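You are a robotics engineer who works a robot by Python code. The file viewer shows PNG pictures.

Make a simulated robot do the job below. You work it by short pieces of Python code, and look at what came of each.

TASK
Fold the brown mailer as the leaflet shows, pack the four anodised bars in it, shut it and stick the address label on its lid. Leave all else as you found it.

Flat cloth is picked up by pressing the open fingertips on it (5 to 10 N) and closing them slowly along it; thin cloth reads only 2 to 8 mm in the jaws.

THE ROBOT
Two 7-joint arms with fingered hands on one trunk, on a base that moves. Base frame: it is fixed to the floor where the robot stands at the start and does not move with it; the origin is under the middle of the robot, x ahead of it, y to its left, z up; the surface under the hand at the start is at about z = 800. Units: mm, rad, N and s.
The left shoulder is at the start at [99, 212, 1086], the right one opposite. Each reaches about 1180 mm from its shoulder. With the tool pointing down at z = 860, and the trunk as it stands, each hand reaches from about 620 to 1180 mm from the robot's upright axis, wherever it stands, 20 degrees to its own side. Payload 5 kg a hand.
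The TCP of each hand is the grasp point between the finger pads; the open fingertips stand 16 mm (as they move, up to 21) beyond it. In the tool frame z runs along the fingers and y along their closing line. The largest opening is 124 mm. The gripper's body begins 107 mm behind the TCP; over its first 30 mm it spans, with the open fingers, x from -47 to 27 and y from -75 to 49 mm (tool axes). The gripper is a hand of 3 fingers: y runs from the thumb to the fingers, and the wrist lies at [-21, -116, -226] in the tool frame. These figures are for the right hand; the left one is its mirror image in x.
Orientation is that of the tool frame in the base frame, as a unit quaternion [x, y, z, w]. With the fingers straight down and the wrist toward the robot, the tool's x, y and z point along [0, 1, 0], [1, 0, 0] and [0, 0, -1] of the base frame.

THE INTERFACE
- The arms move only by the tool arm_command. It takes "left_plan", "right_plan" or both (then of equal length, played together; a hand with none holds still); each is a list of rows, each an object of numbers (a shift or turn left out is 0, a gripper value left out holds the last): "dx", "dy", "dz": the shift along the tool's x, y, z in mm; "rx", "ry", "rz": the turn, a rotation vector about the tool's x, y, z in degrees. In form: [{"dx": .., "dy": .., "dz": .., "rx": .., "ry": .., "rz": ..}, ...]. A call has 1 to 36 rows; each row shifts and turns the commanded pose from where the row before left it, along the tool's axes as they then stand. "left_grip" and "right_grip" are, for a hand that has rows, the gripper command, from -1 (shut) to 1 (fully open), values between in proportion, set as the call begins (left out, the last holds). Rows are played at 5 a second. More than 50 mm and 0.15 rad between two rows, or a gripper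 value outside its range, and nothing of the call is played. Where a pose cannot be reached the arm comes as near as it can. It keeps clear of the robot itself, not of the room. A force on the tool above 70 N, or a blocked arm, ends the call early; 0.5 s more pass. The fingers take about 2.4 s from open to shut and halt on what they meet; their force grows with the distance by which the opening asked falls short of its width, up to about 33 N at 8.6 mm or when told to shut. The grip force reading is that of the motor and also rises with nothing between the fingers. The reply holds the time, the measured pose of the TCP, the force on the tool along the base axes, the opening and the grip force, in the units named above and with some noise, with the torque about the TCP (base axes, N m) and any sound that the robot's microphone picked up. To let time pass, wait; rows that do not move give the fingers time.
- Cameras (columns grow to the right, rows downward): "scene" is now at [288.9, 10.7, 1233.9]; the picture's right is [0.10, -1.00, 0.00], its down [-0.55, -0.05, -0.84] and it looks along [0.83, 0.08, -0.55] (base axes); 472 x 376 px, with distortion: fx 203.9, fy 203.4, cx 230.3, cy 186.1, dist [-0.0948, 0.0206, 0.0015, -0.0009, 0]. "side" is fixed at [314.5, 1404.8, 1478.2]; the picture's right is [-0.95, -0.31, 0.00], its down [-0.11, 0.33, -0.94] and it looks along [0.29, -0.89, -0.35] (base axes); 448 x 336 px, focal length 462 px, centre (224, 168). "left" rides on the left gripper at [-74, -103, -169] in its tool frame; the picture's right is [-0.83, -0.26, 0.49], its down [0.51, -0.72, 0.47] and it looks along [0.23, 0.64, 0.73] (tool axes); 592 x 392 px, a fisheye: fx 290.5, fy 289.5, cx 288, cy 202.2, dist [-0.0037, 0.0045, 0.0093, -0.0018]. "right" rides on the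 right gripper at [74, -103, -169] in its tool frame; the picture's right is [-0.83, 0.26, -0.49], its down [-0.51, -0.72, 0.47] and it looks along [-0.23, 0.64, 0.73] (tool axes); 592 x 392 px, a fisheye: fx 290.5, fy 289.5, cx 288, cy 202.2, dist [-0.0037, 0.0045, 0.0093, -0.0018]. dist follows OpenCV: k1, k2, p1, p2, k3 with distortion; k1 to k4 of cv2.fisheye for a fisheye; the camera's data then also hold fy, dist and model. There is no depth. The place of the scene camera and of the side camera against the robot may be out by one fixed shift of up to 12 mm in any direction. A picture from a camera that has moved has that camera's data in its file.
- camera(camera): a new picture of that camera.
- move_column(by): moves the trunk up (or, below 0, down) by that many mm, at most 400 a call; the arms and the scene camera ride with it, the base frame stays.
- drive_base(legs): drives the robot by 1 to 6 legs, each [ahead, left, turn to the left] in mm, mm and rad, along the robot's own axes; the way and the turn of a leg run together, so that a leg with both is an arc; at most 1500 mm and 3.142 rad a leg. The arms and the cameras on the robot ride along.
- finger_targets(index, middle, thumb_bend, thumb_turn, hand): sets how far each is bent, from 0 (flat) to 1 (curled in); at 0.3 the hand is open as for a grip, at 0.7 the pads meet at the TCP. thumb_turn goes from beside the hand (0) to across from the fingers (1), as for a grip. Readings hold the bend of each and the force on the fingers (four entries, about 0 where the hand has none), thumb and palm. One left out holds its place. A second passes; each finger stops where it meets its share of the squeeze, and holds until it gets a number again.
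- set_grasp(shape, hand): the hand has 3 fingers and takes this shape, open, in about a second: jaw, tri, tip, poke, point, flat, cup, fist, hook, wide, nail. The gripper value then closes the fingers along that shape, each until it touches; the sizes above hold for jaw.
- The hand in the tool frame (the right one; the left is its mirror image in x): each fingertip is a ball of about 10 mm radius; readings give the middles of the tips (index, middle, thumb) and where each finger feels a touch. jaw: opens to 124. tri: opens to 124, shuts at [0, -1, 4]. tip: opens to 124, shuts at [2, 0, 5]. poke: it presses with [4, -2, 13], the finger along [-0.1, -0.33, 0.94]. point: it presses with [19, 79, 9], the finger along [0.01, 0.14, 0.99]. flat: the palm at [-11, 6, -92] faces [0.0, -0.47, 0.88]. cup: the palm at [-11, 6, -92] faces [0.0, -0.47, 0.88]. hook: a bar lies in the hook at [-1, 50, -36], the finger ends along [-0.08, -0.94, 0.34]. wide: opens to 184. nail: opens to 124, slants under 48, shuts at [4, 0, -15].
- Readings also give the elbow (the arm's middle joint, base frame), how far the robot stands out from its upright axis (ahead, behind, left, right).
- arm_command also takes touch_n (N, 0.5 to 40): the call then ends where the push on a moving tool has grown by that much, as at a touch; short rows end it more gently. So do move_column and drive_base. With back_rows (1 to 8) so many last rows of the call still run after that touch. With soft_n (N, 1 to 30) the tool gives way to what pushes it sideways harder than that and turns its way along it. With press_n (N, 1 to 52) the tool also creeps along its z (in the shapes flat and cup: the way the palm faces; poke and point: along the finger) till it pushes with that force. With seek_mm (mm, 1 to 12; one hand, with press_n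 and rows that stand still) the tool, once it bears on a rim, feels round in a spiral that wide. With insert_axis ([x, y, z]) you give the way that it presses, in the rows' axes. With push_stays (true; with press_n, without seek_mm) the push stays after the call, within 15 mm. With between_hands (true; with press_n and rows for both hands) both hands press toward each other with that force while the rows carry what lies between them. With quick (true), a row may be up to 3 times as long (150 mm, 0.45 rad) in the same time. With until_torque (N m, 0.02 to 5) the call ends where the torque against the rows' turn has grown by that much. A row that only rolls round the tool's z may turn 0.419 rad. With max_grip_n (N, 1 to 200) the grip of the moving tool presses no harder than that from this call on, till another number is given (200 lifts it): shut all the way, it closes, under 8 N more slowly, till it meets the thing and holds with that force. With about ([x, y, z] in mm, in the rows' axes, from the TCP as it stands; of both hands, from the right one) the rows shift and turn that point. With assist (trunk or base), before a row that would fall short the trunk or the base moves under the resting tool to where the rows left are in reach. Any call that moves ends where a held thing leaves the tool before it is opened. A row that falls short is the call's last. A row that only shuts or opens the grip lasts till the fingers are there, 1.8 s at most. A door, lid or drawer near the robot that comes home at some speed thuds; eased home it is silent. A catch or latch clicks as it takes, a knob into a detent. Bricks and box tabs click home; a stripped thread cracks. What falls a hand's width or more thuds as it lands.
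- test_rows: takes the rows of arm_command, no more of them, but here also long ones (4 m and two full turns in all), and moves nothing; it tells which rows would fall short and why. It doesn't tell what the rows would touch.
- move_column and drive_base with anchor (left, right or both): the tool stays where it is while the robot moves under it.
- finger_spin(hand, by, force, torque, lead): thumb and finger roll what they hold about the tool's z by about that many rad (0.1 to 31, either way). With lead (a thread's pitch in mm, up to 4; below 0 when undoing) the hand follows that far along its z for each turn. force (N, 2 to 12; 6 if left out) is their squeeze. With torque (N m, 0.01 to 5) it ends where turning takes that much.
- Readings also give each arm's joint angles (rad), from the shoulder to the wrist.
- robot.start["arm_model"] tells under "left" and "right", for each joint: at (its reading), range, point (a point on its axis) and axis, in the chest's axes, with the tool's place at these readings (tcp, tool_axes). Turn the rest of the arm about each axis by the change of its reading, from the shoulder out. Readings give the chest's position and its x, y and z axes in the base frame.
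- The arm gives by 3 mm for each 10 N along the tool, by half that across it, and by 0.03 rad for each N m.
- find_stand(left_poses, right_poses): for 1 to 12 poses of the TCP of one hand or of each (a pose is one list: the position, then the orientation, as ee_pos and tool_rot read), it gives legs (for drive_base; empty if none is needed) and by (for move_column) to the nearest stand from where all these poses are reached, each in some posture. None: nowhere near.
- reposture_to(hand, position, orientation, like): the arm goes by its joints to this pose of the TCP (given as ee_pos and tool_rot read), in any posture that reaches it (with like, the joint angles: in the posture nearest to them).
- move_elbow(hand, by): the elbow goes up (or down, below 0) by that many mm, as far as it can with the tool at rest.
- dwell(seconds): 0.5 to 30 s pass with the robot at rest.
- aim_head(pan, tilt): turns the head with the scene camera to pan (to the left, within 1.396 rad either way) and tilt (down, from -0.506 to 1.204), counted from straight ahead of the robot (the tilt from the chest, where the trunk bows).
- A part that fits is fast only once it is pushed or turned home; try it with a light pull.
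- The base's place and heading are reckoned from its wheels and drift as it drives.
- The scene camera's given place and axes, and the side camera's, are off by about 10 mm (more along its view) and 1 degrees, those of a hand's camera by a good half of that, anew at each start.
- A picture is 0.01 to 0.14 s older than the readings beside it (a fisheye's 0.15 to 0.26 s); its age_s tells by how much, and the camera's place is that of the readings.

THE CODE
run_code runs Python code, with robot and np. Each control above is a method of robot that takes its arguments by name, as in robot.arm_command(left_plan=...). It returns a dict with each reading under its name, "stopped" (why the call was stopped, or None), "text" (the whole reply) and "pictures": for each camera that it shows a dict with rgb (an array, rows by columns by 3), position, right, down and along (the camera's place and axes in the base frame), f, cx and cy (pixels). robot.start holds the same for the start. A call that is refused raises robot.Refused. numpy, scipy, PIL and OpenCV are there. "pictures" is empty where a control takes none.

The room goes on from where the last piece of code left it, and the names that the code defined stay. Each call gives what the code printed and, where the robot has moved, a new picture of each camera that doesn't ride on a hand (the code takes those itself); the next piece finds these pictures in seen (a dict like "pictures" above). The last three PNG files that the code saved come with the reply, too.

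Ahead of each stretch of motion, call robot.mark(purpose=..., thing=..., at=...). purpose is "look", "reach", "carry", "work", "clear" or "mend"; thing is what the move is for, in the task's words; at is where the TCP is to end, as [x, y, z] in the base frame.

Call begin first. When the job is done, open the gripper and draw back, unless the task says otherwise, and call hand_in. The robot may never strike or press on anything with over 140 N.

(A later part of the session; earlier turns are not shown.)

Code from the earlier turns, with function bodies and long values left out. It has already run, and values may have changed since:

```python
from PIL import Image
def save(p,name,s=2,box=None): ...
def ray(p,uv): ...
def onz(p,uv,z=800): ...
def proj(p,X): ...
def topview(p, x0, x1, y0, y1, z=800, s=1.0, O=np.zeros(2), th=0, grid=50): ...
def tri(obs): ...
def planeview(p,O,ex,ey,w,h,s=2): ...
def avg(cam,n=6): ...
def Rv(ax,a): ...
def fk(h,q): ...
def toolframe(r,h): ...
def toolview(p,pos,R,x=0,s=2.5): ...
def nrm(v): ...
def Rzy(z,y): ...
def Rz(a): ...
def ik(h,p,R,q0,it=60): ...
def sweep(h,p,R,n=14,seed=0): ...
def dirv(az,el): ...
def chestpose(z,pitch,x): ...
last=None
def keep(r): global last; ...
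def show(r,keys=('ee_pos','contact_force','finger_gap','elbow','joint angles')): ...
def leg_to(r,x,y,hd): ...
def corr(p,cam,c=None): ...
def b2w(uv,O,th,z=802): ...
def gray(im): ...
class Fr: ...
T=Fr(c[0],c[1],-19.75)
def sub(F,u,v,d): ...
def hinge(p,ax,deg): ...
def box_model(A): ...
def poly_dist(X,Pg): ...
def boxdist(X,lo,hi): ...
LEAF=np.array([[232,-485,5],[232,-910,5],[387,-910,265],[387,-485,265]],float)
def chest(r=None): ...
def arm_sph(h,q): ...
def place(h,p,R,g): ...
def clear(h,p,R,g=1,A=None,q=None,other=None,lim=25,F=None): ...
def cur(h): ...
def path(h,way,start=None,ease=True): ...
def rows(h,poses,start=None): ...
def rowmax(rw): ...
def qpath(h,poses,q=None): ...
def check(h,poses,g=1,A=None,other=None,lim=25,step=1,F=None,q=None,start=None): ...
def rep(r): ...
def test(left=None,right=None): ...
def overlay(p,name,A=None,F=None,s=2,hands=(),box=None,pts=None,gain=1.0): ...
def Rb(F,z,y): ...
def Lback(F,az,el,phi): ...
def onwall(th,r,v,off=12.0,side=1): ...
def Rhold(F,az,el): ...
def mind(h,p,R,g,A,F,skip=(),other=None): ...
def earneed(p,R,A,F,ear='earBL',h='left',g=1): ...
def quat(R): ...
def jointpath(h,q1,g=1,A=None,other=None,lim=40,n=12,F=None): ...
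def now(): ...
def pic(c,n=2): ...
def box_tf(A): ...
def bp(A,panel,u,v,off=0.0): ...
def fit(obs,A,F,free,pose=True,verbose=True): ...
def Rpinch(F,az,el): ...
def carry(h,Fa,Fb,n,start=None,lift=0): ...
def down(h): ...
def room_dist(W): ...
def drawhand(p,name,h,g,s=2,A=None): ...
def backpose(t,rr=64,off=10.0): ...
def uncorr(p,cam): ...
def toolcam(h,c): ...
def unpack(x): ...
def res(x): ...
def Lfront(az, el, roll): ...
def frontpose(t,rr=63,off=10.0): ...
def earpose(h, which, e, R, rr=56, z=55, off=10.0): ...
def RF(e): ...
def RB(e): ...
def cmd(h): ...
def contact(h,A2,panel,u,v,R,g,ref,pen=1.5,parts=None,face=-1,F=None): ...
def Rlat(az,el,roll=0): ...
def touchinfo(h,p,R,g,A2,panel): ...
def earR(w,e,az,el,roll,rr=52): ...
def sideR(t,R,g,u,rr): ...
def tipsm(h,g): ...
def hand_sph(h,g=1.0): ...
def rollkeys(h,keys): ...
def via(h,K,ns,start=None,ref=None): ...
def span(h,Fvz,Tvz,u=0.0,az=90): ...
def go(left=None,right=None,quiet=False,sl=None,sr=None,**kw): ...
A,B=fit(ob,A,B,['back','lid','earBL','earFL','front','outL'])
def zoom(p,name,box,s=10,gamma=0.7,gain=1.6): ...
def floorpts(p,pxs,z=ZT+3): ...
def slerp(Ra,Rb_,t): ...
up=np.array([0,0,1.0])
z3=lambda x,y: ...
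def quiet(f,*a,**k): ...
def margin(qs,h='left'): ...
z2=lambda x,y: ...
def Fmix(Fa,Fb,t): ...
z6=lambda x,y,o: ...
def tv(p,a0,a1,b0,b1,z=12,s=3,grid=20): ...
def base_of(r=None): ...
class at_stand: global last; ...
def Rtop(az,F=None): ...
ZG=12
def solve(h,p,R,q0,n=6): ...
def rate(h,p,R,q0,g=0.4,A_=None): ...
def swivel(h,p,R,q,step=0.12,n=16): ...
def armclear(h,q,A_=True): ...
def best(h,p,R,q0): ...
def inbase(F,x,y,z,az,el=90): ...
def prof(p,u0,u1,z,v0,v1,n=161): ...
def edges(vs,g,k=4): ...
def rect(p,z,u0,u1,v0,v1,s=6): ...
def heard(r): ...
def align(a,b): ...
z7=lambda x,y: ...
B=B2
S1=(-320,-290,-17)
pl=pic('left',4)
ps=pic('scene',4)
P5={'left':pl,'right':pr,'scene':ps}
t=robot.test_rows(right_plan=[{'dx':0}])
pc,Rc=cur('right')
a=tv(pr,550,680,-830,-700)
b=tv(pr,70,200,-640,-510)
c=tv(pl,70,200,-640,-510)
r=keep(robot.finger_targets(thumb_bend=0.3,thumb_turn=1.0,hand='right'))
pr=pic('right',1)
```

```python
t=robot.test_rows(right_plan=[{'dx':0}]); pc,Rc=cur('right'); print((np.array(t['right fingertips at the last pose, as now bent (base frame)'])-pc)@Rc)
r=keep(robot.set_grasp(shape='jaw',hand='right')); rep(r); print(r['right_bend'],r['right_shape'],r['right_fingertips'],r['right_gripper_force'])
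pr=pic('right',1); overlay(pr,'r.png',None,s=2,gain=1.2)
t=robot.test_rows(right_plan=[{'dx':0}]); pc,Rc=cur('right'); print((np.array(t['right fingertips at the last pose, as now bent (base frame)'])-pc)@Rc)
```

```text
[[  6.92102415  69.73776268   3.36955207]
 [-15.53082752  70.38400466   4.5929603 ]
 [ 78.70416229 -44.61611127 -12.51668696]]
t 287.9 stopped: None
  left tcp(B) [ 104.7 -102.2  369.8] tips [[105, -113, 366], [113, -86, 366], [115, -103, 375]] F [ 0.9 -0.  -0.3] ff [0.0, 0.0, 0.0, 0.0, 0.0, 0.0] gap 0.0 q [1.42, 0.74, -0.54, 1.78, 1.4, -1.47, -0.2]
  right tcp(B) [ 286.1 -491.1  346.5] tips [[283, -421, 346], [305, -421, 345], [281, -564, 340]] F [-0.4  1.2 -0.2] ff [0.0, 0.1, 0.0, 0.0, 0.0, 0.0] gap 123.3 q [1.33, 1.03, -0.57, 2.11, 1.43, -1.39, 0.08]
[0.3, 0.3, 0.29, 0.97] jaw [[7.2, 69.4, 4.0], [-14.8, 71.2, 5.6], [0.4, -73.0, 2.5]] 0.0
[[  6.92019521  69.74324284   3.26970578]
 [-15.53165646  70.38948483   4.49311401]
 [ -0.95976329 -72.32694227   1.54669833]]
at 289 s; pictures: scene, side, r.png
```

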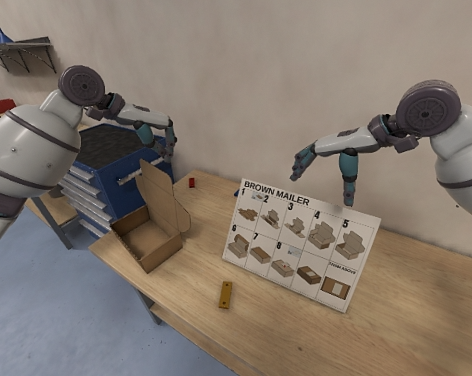

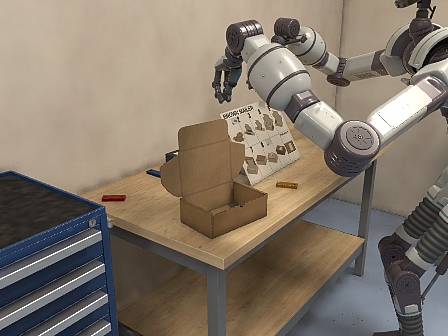

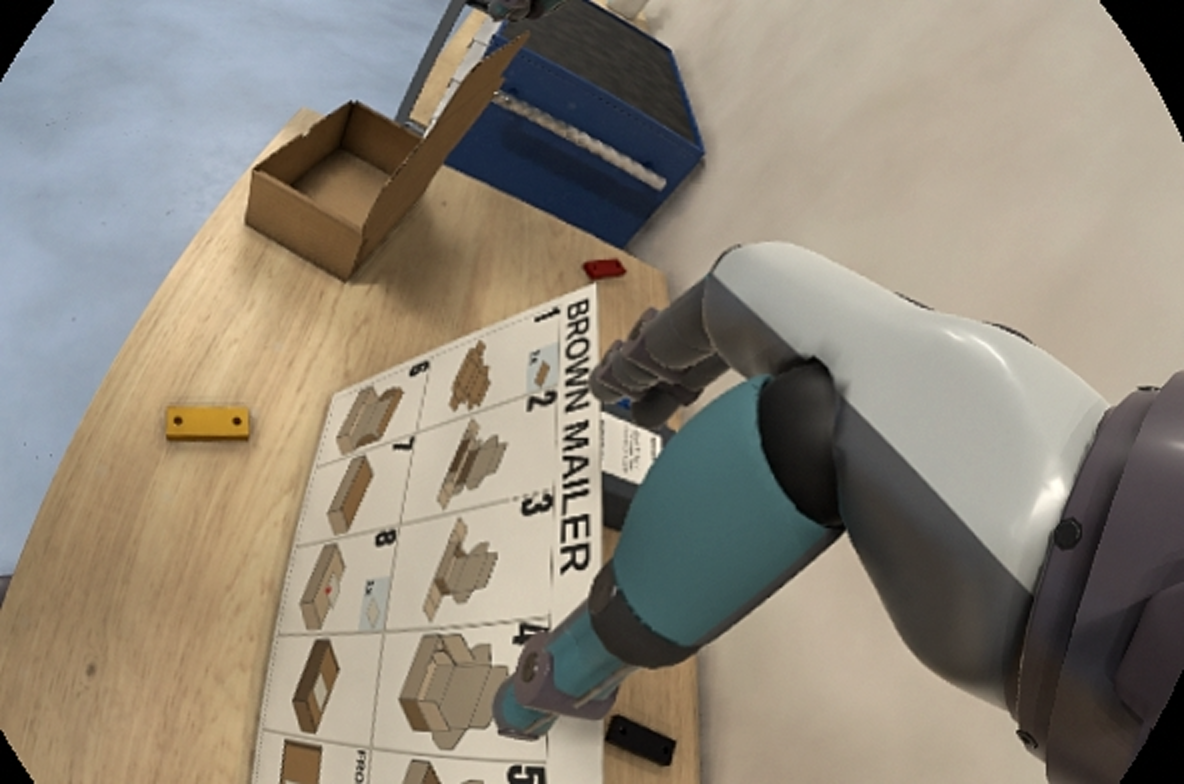

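```python
LEAF0=LEAF.copy(); LEAF=LEAF0+[4,-6,0]
GX=np.array([-3.5,0,0])   # middle of the grip in the right tool frame
def grasp_pose(h,a,b,az,z=ZG):
    R=Rtop(az); g=GX*(1 if h=='right' else -1); return T.w([a,b,z])-R@g,R
pg,Rg=grasp_pose('right',617,-785,70.3,15)
P=path('right',[(6,T.w([540,-775,325]),slerp(cur('right')[1],Rg,0.7)),(7,pg+up*95,Rg)])
P2=path('right',[(5,pg,Rg)],start=P[-1])
check('right',P+P2,0.45,A,lim=60,other=place('left',*cur('left'),0)[0])
test(right=P+P2)
```

```text
right 18 rows, max (np.float64(48.3), np.float64(0.017))
   1 ['leaflet:thb_tip:56']  
   2 ['leaflet:thb_tip:55']  
   11 ['leaflet:arm:51', 'wall:mid:55']  
   12 ['leaflet:arm:48', 'wall:mid:53']  
   13 ['leaflet:arm:45', 'wall:mid:53']  
   14 ['bench:thb_tip:54', 'leaflet:arm:39', 'wall:mid:53']  
   15 ['bench:thb_tip:26', 'leaflet:arm:35', 'wall:mid:53']  
   16 ['bench:thb_tip:2', 'leaflet:arm:35', 'wall:mid:53']  
   17 ['bench:thb_tip:-7', 'leaflet:arm:36', 'wall:mid:53']  
   q end [ 1.18  0.79 -0.67  1.17  1.37 -1.06 -0.67] elbow [  225. -1145.   250.]
test: every row is in reach
right fingertips at the last pose, as now bent (base frame): [[1014.0, -559.0, 813.0], [1032.0, -573.0, 812.0], [930.0, -674.0, 815.0]]
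at 291 s; pictures: scene, side
```

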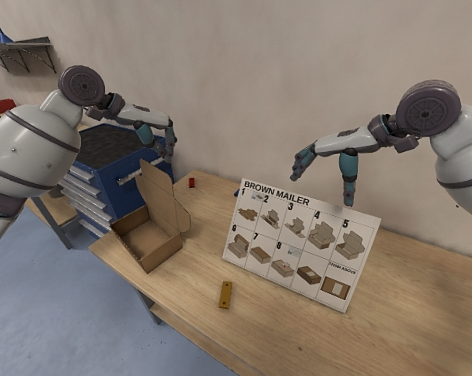

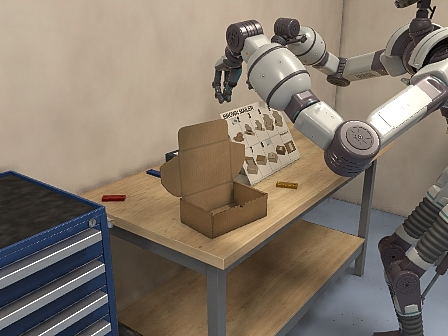

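```python
robot.mark(purpose='reach',thing='black bar',at=pg.tolist())
r=go(right=P,right_grip=52/62-1,max_grip_n=200)
q=np.array(r['right_joint angles']); print(armclear('right',q),np.round(T.l(np.array(r['right_elbow']))),r['chest position'])
pr=pic('right',4)
Image.fromarray(np.clip(tv(pr,550,680,-850,-720,z=10,s=5)*1.6,0,255).astype(np.uint8)).save('a.png')
overlay(pr,'r.png',None,s=2,gain=1.2)
check('right',P2,0.42,A,lim=60)
```

```text
t 294.8 stopped: None
  left tcp(B) [ 104.7 -102.3  370.2] tips [[106, -113, 367], [113, -88, 366], [115, -104, 375]] F [ 0.5 -0.7 -0.6] ff [0.1, 0.1, 0.1, 0.1, 0.1, 0.1] gap 0.0 q [1.42, 0.74, -0.54, 1.78, 1.4, -1.47, -0.2]
  right tcp(B) [ 569.2 -492.6  111. ] tips [[566, -457, 106], [589, -459, 105], [563, -529, 107]] F [0.3 0.2 0.2] ff [0.1, 0.0, 0.0, 0.0, 0.1, 0.0] gap 52.0 q [1.26, 0.84, -0.66, 1.27, 1.37, -1.18, -0.58]
  > right joints allow a turn about the tool's z of: [2.269, -1.396]
(np.float64(48.283596640418054), 'leaflet', array([ 494.94010777, -843.5068253 , 1084.87968367])) [  239. -1160.   284.] [112.5, -348.9, 1290.4]
right 5 rows, max (np.float64(28.1), np.float64(0.006))
   0 ['leaflet:arm:45', 'wall:mid:53']  
   1 ['bench:thb_tip:54', 'leaflet:arm:39', 'wall:mid:53']  
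   2 ['bench:thb_tip:26', 'leaflet:arm:35', 'wall:mid:53']  
   3 ['bench:thb_tip:2', 'leaflet:arm:35', 'wall:mid:53']  
   4 ['bench:thb_tip:-7', 'leaflet:arm:36', 'wall:mid:53']  
   q end [ 1.19  0.79 -0.68  1.17  1.37 -1.06 -0.67] elbow [  226. -1145.   250.]
at 296 s; pictures: scene, side, a.png, r.png
```

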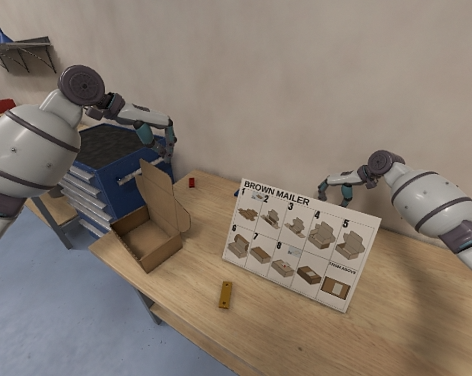

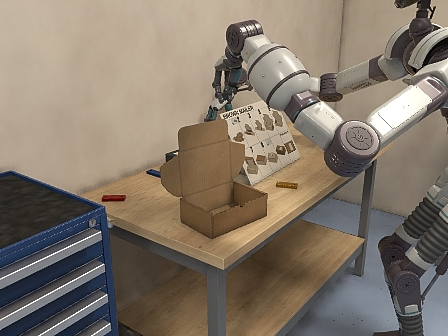

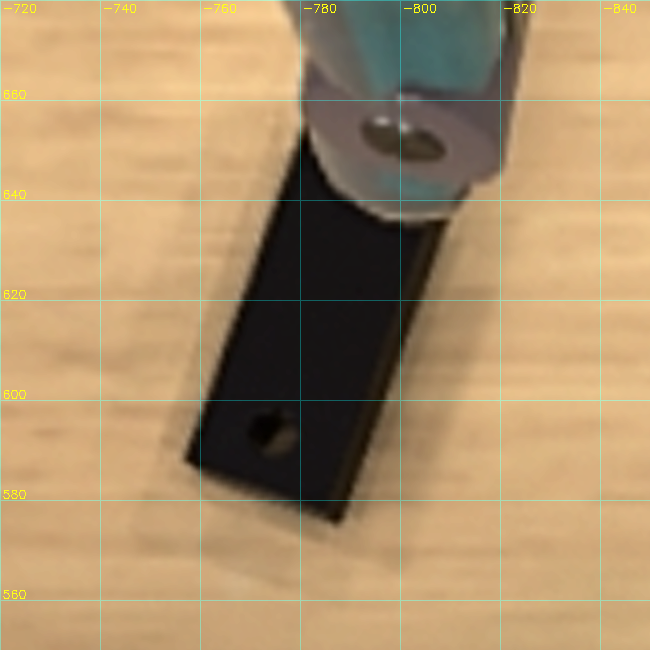

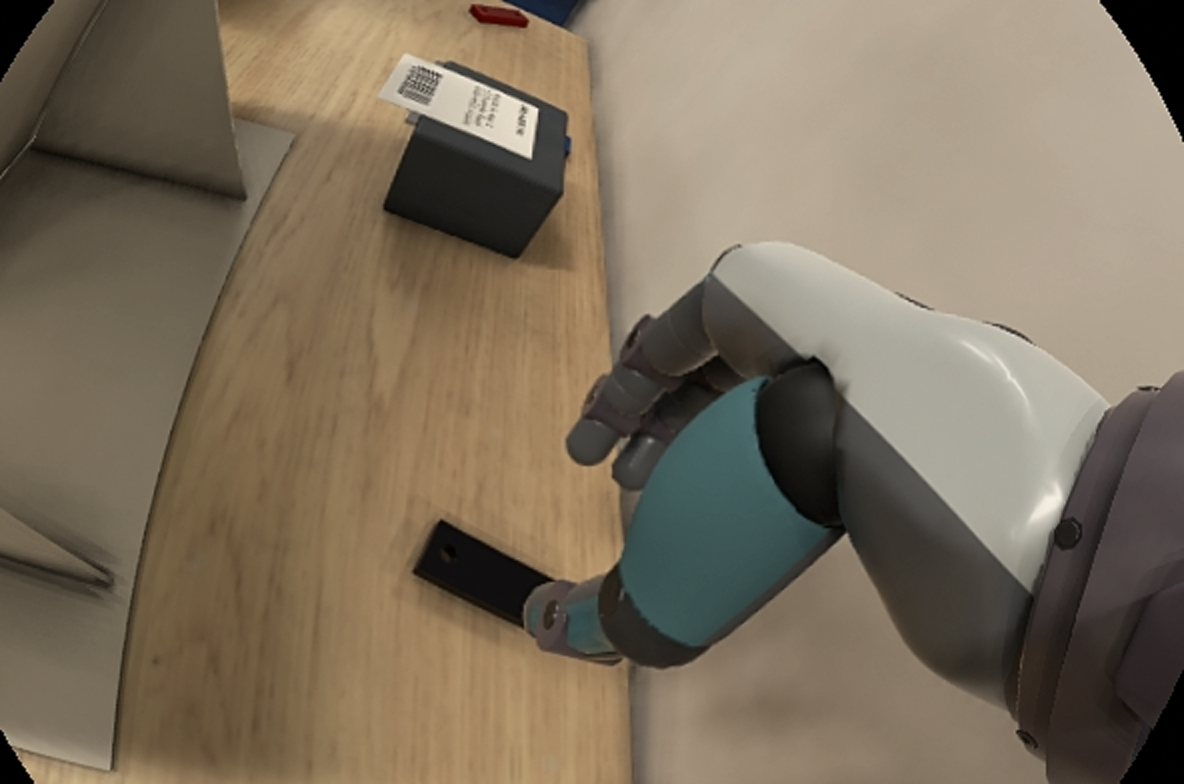

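```python
P6={'right':pr}
pg,Rg=grasp_pose('right',620,-784,70.3,23)
P2=path('right',[(5,pg,Rg)])
robot.mark(purpose='reach',thing='black bar',at=(pg-up*6).tolist())
r=go(right=P2,quiet=True)
r=keep(robot.arm_command(right_plan=[{'dx':0}]*3,press_n=3)); print(np.round(T.l(cur('right')[0]),1),r['right_contact_force'],r['right_fingertips'],r['right_finger forces'])
r=keep(robot.arm_command(right_plan=[{'dx':0}]*3,press_n=2,right_grip=-1,max_grip_n=14)); rep(r); print(np.round(T.l(cur('right')[0]),1),r['right_fingertips'],r['right_gripper_force'])
q=np.array(r['right_joint angles']); print(armclear('right',q)[:2])
pr=pic('right',4); overlay(pr,'r.png',None,s=5,box=(210,190,400,350),gain=1.6)
```

```text
[ 617.2 -781.8   19.3] [0.1, -0.2, -0.5] [[8.2, 34.8, 4.6], [-14.4, 35.7, 5.4], [0.4, -37.3, 3.8]] [0.0, 0.1, 0.1, 0.1, 0.0, 0.0]
t 301.6 stopped: None
  left tcp(B) [ 104.4 -102.3  369.9] tips [[103, -113, 367], [112, -88, 367], [116, -105, 375]] F [-0.6  1.2  0.7] ff [0.0, 0.0, 0.0, 0.0, 0.0, 0.0] gap 0.0 q [1.42, 0.74, -0.54, 1.78, 1.4, -1.47, -0.2]
  right tcp(B) [ 572.5 -487.1   19.3] tips [[566, -469, 14], [592, -470, 15], [568, -513, 15]] F [-0.1 -0.1  2. ] ff [10.5, 3.1, 0.0, 0.1, 12.5, 0.0] gap 21.8 q [1.19, 0.78, -0.66, 1.17, 1.35, -1.07, -0.66]
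  > left_mean force: [-0.31, -0.11, -0.26]
  > right_mean force: [0.02, -0.17, 2.76]
  > right_touch: [[8.6, 10.6, 6.4], [-16.8, 11.8, 7.0], [-0.2, -19.1, 7.3]]
  > right joints allow a turn about the tool's z of: [3.316, -1.047]
[ 617.7 -781.    19.3] [[9.0, 17.2, 5.0], [-16.1, 19.5, 4.4], [0.2, -26.5, 4.1]] 14.2
(np.float64(34.876188894555014), 'leaflet')
at 303 s; pictures: scene, side, r.png
```

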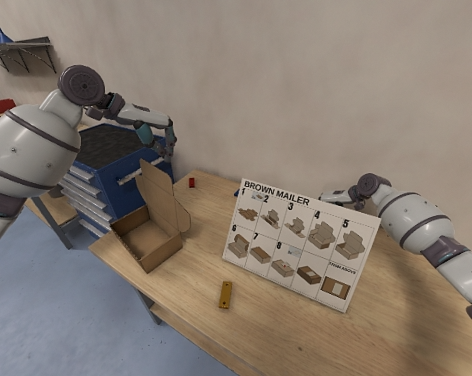

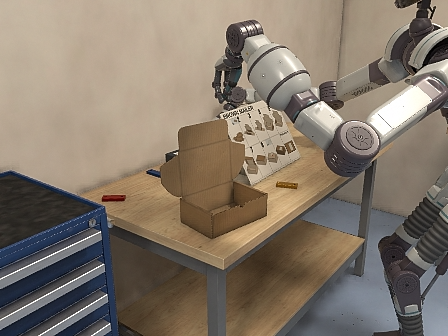

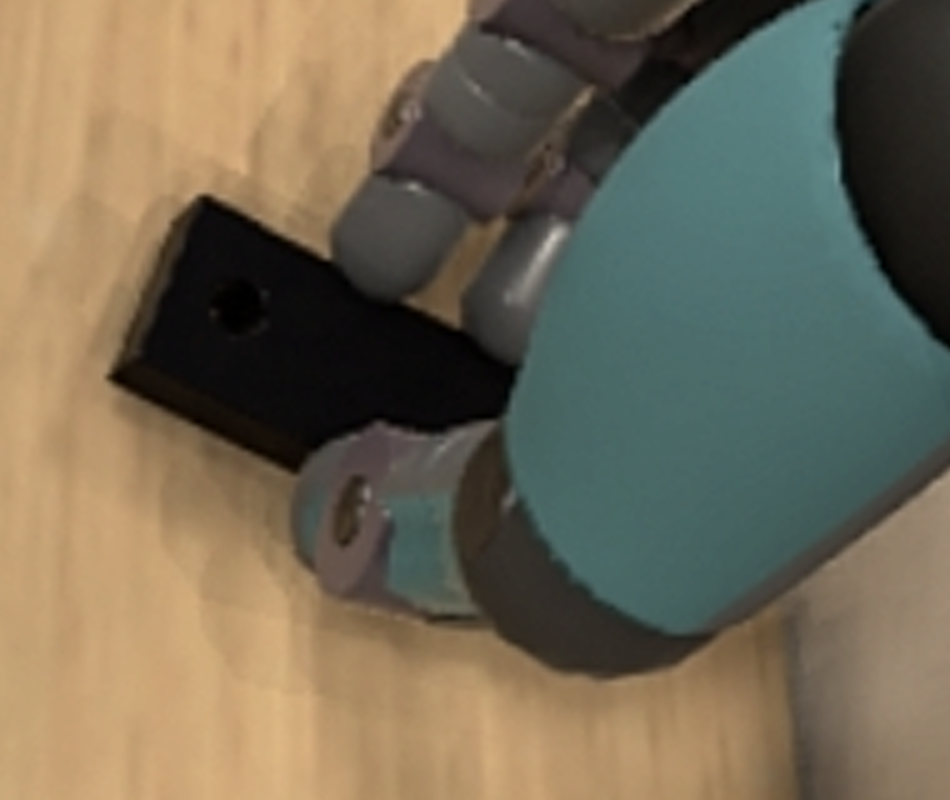

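```python
robot.mark(purpose='mend',thing='black bar',at=(cur('right')[0]-up*4).tolist())
r=keep(robot.arm_command(right_plan=[{'dx':0,'dy':-3},{'dz':3},{'dz':2}],right_grip=38/62-1,press_n=4)); print(np.round(T.l(cur('right')[0]),1),r['right_contact_force'],r['right_fingertips'],r['right_finger forces'])
r=keep(robot.arm_command(right_plan=[{'dx':0}]*3,press_n=3,right_grip=-1,max_grip_n=14)); rep(r); print(np.round(T.l(cur('right')[0]),1),r['right_fingertips'],r['right_gripper_force'])
pr=pic('right',2); overlay(pr,'r.png',None,s=5,box=(210,190,400,350),gain=1.6)
```

```text
[ 616.1 -784.8   14.1] [1.1, -0.3, 2.9] [[9.3, 29.8, 4.5], [-16.1, 29.2, 5.5], [-1.4, -32.3, 4.1]] [0.0, 0.0, 0.0, 0.0, 2.4, 0.1]
t 305.3 stopped: None
  left tcp(B) [ 104.3 -101.9  369.9] tips [[105, -112, 368], [113, -87, 366], [116, -103, 376]] F [-0.8  0.6 -0.1] ff [0.1, 0.0, 0.0, 0.1, 0.1, 0.1] gap 0.0 q [1.42, 0.74, -0.54, 1.78, 1.4, -1.47, -0.2]
  right tcp(B) [ 572.  -490.6   15.3] tips [[567, -469, 11], [592, -471, 10], [567, -519, 12]] F [0.5 1.6 4.3] ff [4.0, 0.0, 0.0, 0.0, 0.5, 0.0] gap 26.2 q [1.18, 0.78, -0.66, 1.17, 1.36, -1.07, -0.67]
  > left_mean force: [0.12, -0.03, 0.02]
  > right_mean force: [-0.16, -0.11, 3.06]
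  > right_touch: [[11.9, 18.5, 14.1], -, [-0.9, -19.0, 4.2]]
  > right joints allow a turn about the tool's z of: [3.316, -1.047]
[ 616.5 -784.3   15.3] [[8.7, 20.0, 4.1], [-16.2, 22.6, 5.3], [0.2, -28.8, 3.7]] 4.9
at 306 s; pictures: scene, side, r.png
```

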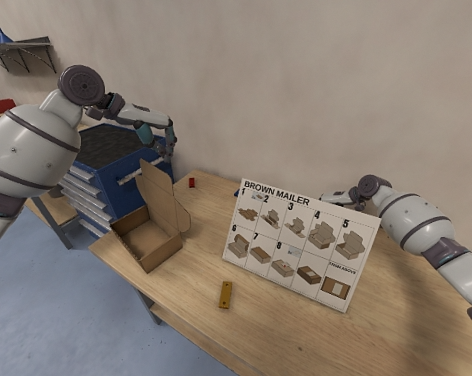

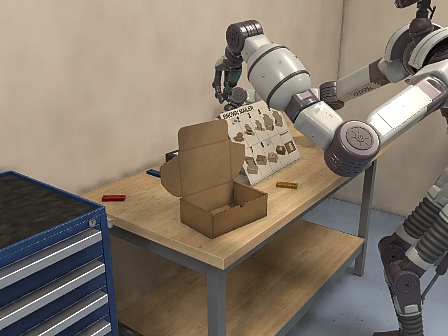

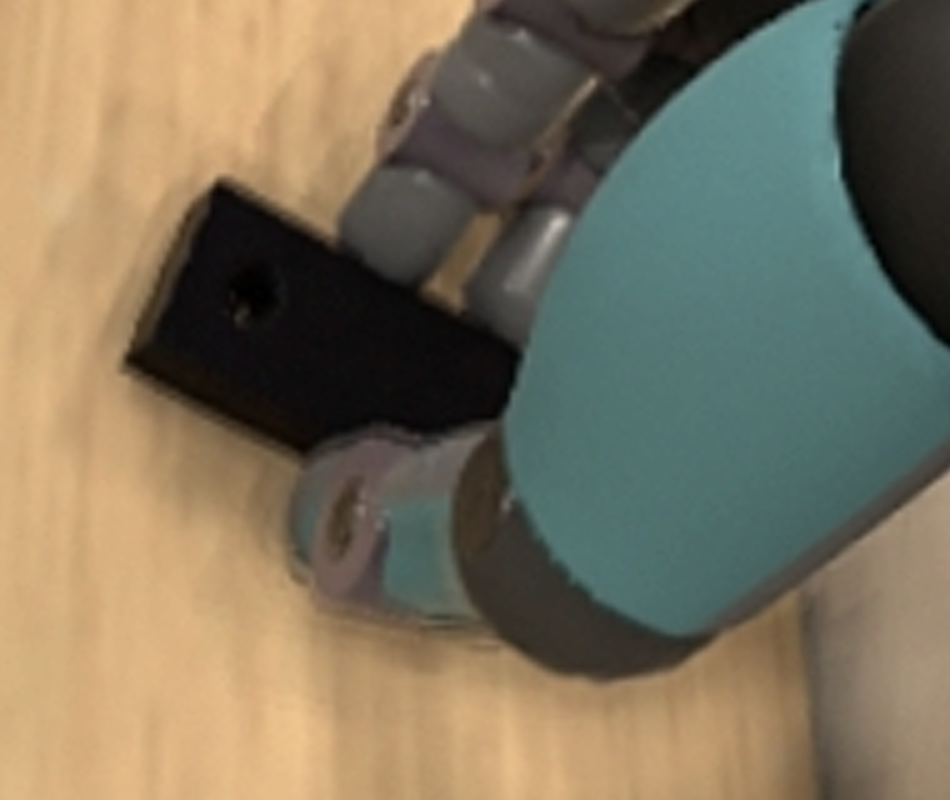

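```python
pc,Rc=cur('right')
Fb=base_of(); RT2=inbase(Fb,640,-230,335,41,90)
P=path('right',[(3,pc+up*28,Rc),(7,T.w([585,-780,290]),Rc),(6,*RT2)])
check('right',P,0.25,A,lim=40)
robot.mark(purpose='carry',thing='black bar',at=RT2[0].tolist())
r=go(right=P[:3]); print(r['right_fingertips'],r['right_gripper_force'])
ff=r['right_finger forces']
if ff[4]>6 and ff[0]+ff[1]>6:
    r=go(right=P[3:],sr=P[2]); print(r['right_fingertips'])
pr=pic('right',2); overlay(pr,'r.png',None,s=2,gain=1.3)
```

```text
right 16 rows, max (np.float64(59.4), np.float64(0.002))
   0 ['bench:thb_tip:-2', 'leaflet:arm:36']  
   1 ['bench:thb_tip:8', 'leaflet:arm:36']  
   2 ['bench:thb_tip:22', 'leaflet:arm:36']  
   3 ['leaflet:arm:37']  
   q end [ 1.35  1.01 -0.6   2.1   1.37 -1.45  0.17] elbow [  235. -1222.   344.]
t 307.5 stopped: None
  left tcp(B) [ 105.  -102.1  369.7] tips [[103, -113, 367], [112, -88, 366], [116, -104, 375]] F [-0.   1.3 -0.2] ff [0.1, 0.0, 0.1, 0.0, 0.0, 0.0] gap 0.0 q [1.42, 0.74, -0.54, 1.78, 1.4, -1.47, -0.2]
  right tcp(B) [ 572.6 -490.9   41.9] tips [[566, -470, 37], [591, -473, 38], [569, -516, 39]] F [-0.6  0.7 -1.1] ff [8.7, 4.2, 0.0, 0.0, 12.9, 0.0] gap 24.3 q [1.2, 0.79, -0.65, 1.2, 1.35, -1.1, -0.64]
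  > right_touch: [[9.0, 11.8, 5.0], [-14.7, 12.3, 3.7], [-0.6, -16.7, 3.5]]
  > right joints allow a turn about the tool's z of: [3.316, -1.047]
[[9.5, 19.4, 5.2], [-15.1, 20.9, 4.3], [-0.6, -25.5, 3.3]] 13.6
Traceback (most recent call last):
  File "code148", line 9, in <module>
    r=go(right=P[3:],sr=P[2]); print(r['right_fingertips'])
  File "code56", line 6, in go
    r=keep(robot.arm_command(**a,**kw))
           ~~~~~~~~~~~~~~~~~^^^^^^^^^^
Refused: row 10 steps farther than a row can; nothing moved
at 308 s; pictures: scene, side
```

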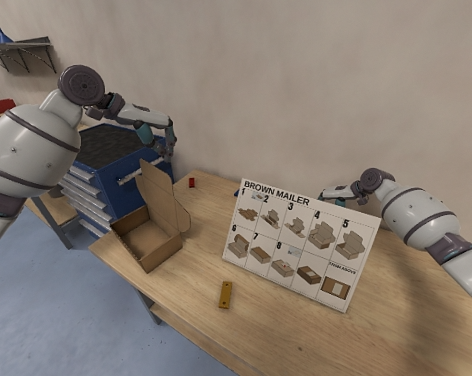

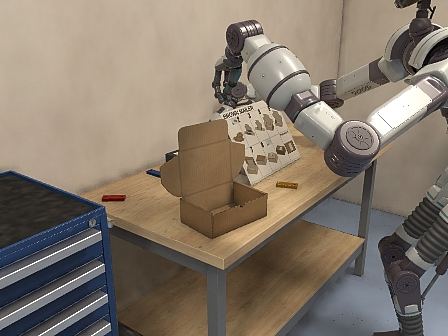

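```python
P=path('right',[(7,T.w([590,-780,285]),Rc),(8,*RT2)])
print(rowmax(rows('right',P)))
check('right',P,0.25,A,lim=36)
r=go(right=P,quiet=True); print(r['right_finger forces'],r['right_finger_gap'])
F1=sub(T,S1[0]+4,S1[1]-6,S1[2]); lg=leg_to(last,F1.x,F1.y,np.radians(F1.deg)); print(lg)
robot.mark(purpose='carry',thing='black bar',at=inbase(F1,640,-230,335,41,90)[0].tolist())
r=keep(robot.drive_base(legs=[lg])); rep(r); print(r['right_fingertips'])
Fb=base_of(); print(np.round(T.l(Fb.o)[:2]),Fb.deg-T.deg,r['chest position'])
pr=pic('right',4); pl=pic('left',4); ps=pic('scene',4); P7={'left':pl,'right':pr,'scene':ps}
overlay(pr,'r.png',A,s=2,gain=1.3); overlay(pl,'l.png',A,s=2,gain=1.3); overlay(ps,'s.png',A,s=2,gain=1.1,pts=T.w(LEAF))
```

```text
(np.float64(49.3), np.float64(0.002))
right 15 rows, max (np.float64(49.3), np.float64(0.002))
   0 ['bench:thb_tip:32']  
   q end [ 1.34  1.   -0.59  2.1   1.37 -1.46  0.17] elbow [  235. -1221.   342.]
[9.4, 3.2, 0.0, 0.1, 12.6, 0.0] 23.8
[75.2825983224068, 561.2201123061442, -0.8154085001079161]
t 319.5 stopped: None
  left tcp(B) [332.5 -78.  369.6] tips [[326, -85, 366], [350, -74, 366], [340, -87, 376]] F [ 0.9  0.5 -1.2] ff [0.0, 0.0, 0.0, 0.0, 0.0, 0.1] gap 0.0 q [1.43, 0.74, -0.54, 1.78, 1.4, -1.47, -0.2]
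  right tcp(B) [ 178.8 -477.2  335.3] tips [[190, -460, 330], [204, -478, 330], [158, -491, 333]] F [ 0.   0.9 -0.6] ff [9.9, 3.3, 0.0, 0.1, 13.2, 0.1] gap 23.9 q [1.35, 1.0, -0.6, 2.1, 1.36, -1.45, 0.18]
  > right_touch: [[8.3, 13.8, 5.4], [-14.3, 13.4, 5.2], [1.4, -17.2, 3.4]]
[[7.6, 18.7, 5.6], [-14.6, 20.1, 5.0], [0.3, -24.9, 2.3]]
[-308. -286.] -17.320369344964263 [310.1, 135.1, 1290.6]
at 323 s; pictures: scene, side, r.png, l.png, s.png
```

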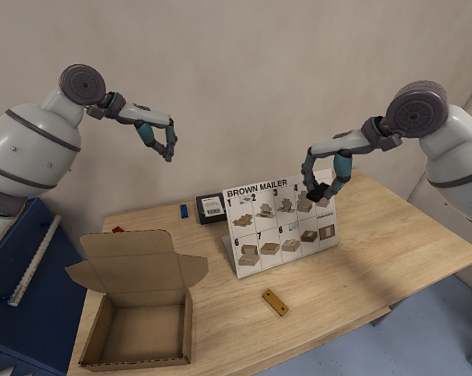

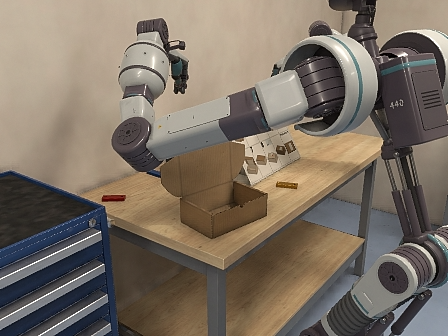

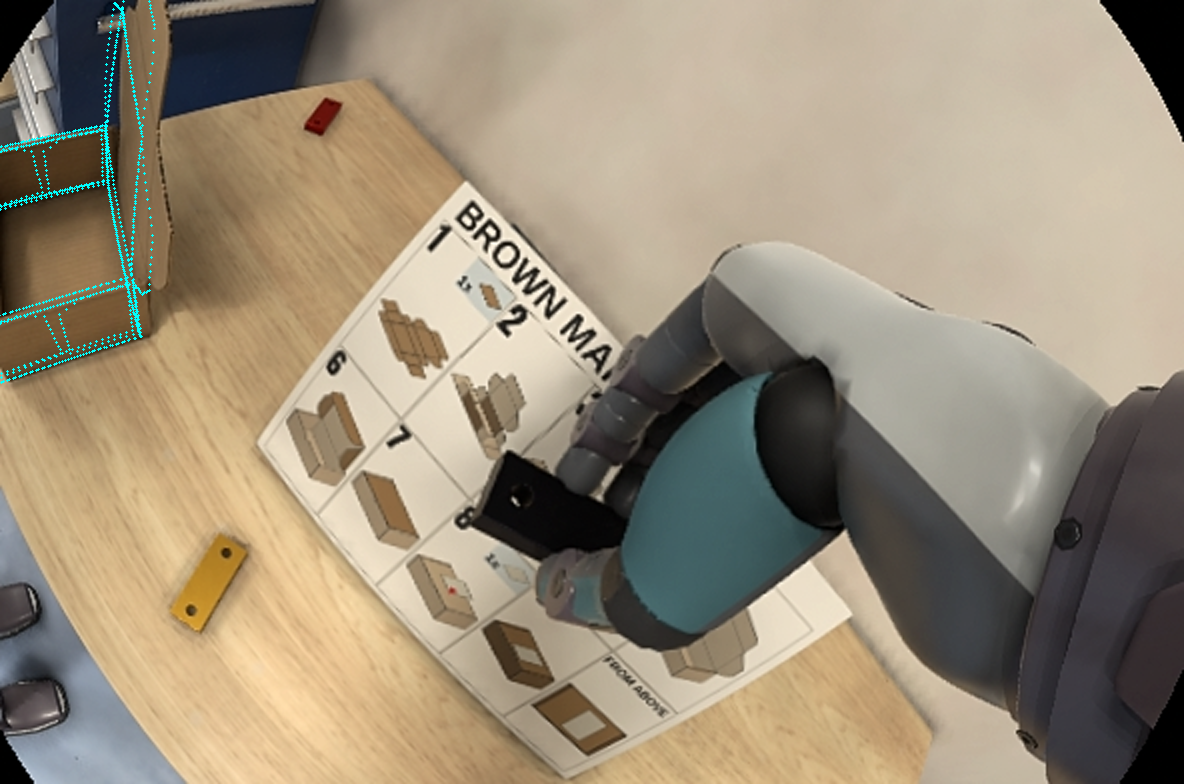

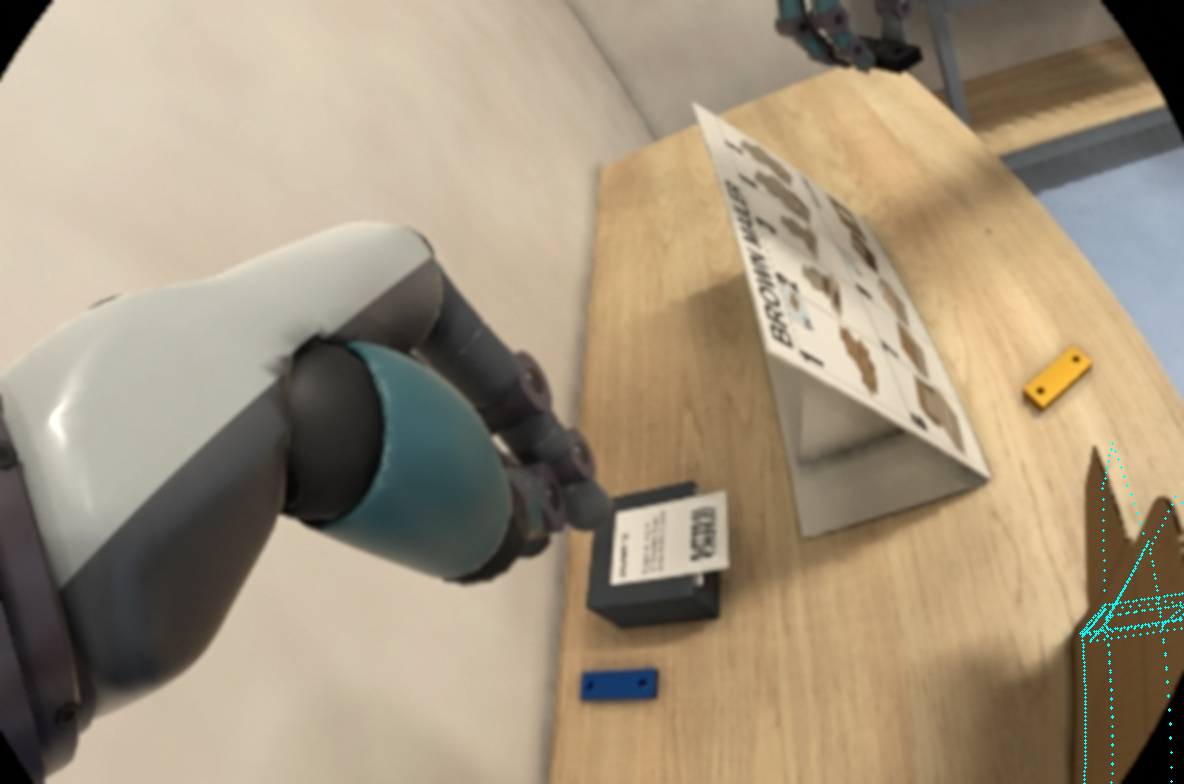

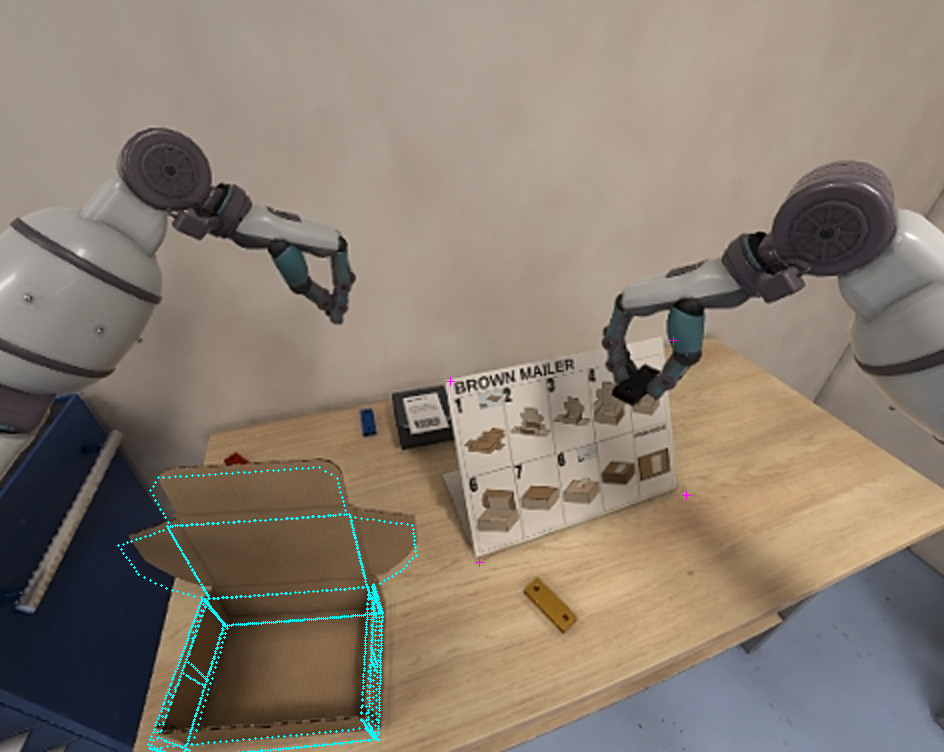

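```python
overlay(ps,'s.png',None,s=6,box=(55,220,215,376),gain=1.4)
ims=[tv(pr,70,200,-640,-510),tv(pl,70,200,-640,-510),tv(ps,70,200,-640,-510)]
ims2=[tv(pl,570,700,-420,-290),tv(ps,570,700,-420,-290),tv(pr,505,635,-150,-20)]
Image.fromarray(np.clip(np.vstack([np.hstack(ims),np.hstack(ims2)])*1.2,0,255).astype(np.uint8)).save('a.png')
```

```text
at 323 s; pictures: s.png, a.png
```

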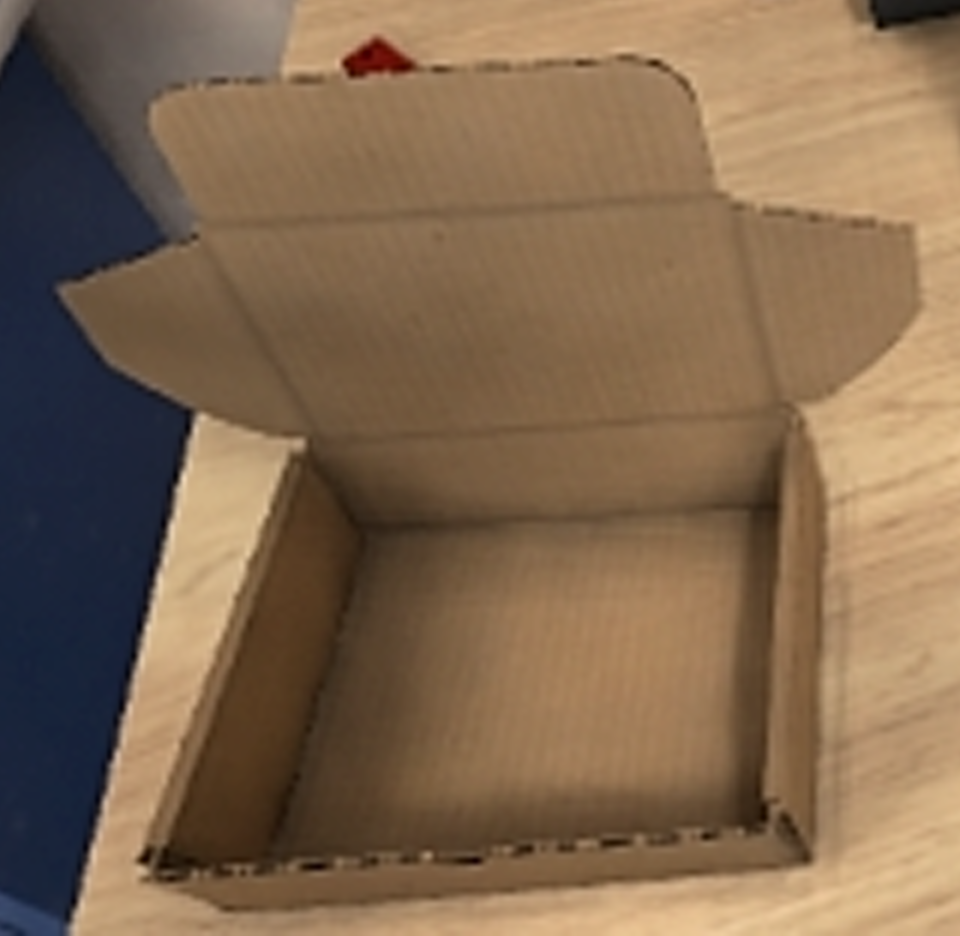

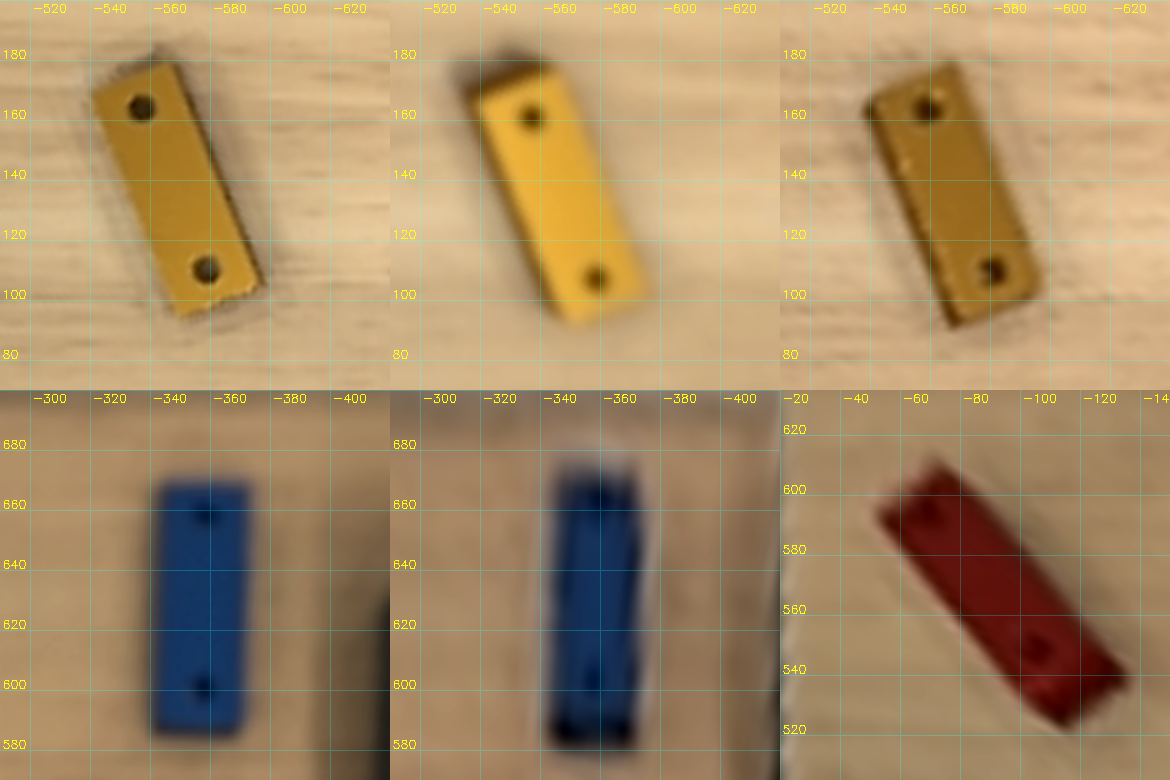

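```python
z6s=lambda x,y:(55+x/6-.5,220+y/6-.5)
obs=[(ps,'floor',76,110,z6s(360,527)),(ps,'floor',76,-110,z6s(777,505)),(ps,'floor',-79,120,z6s(222,910)),(ps,'floor',-79,-120,z6s(812,862)),(ps,'front',-159,117,z6s(142,878)),(ps,'front',-159,-116.5,z6s(783,822)),(ps,'back',159,108,z6s(312,440)),(ps,'back',159,-108,z6s(782,410)),(ps,'lid',307,108,z6s(203,233)),(ps,'lid',307,-108,z6s(728,195)),(ps,'dustL',278,180,z6s(58,290)),(ps,'dustR',278,-180,z6s(912,228)),
(pr,'floor',79,-120,z2(151,333)),(pr,'back',159,-114,z2(150,290)),(pr,'back',159,114,z2(117,127))]
A2,B2=fit(obs,A,B,['front','back','lid','dustL','dustR'])
B=B2; A.update(A2); PG=box_model(A)
LEAF=LEAF0+[10,-5,0]
zoom(pl,'l.png',(285,230,375,325),10,1.0,1.3); zoom(ps,'s.png',(188,185,236,230),18,1.0,1.3); zoom(P6['right'],'r.png',(182,20,292,135),8,1.0,1.3)
```

```text
Fr(746.5,87.0,-30.93) in T [ 160.6 -198.6] -11.2 {'front': np.float64(86.6), 'back': np.float64(87.6), 'lid': np.float64(-2.9), 'dustL': np.float64(-0.1), 'dustR': np.float64(-0.5)} res [1.8 4.9 1.8 0.6 0.5 1.1 0.9 0.5 1.9 0.1 1.4 0.3 2.1 6.2 1.1]
at 323 s; pictures: l.png, s.png, r.png
```

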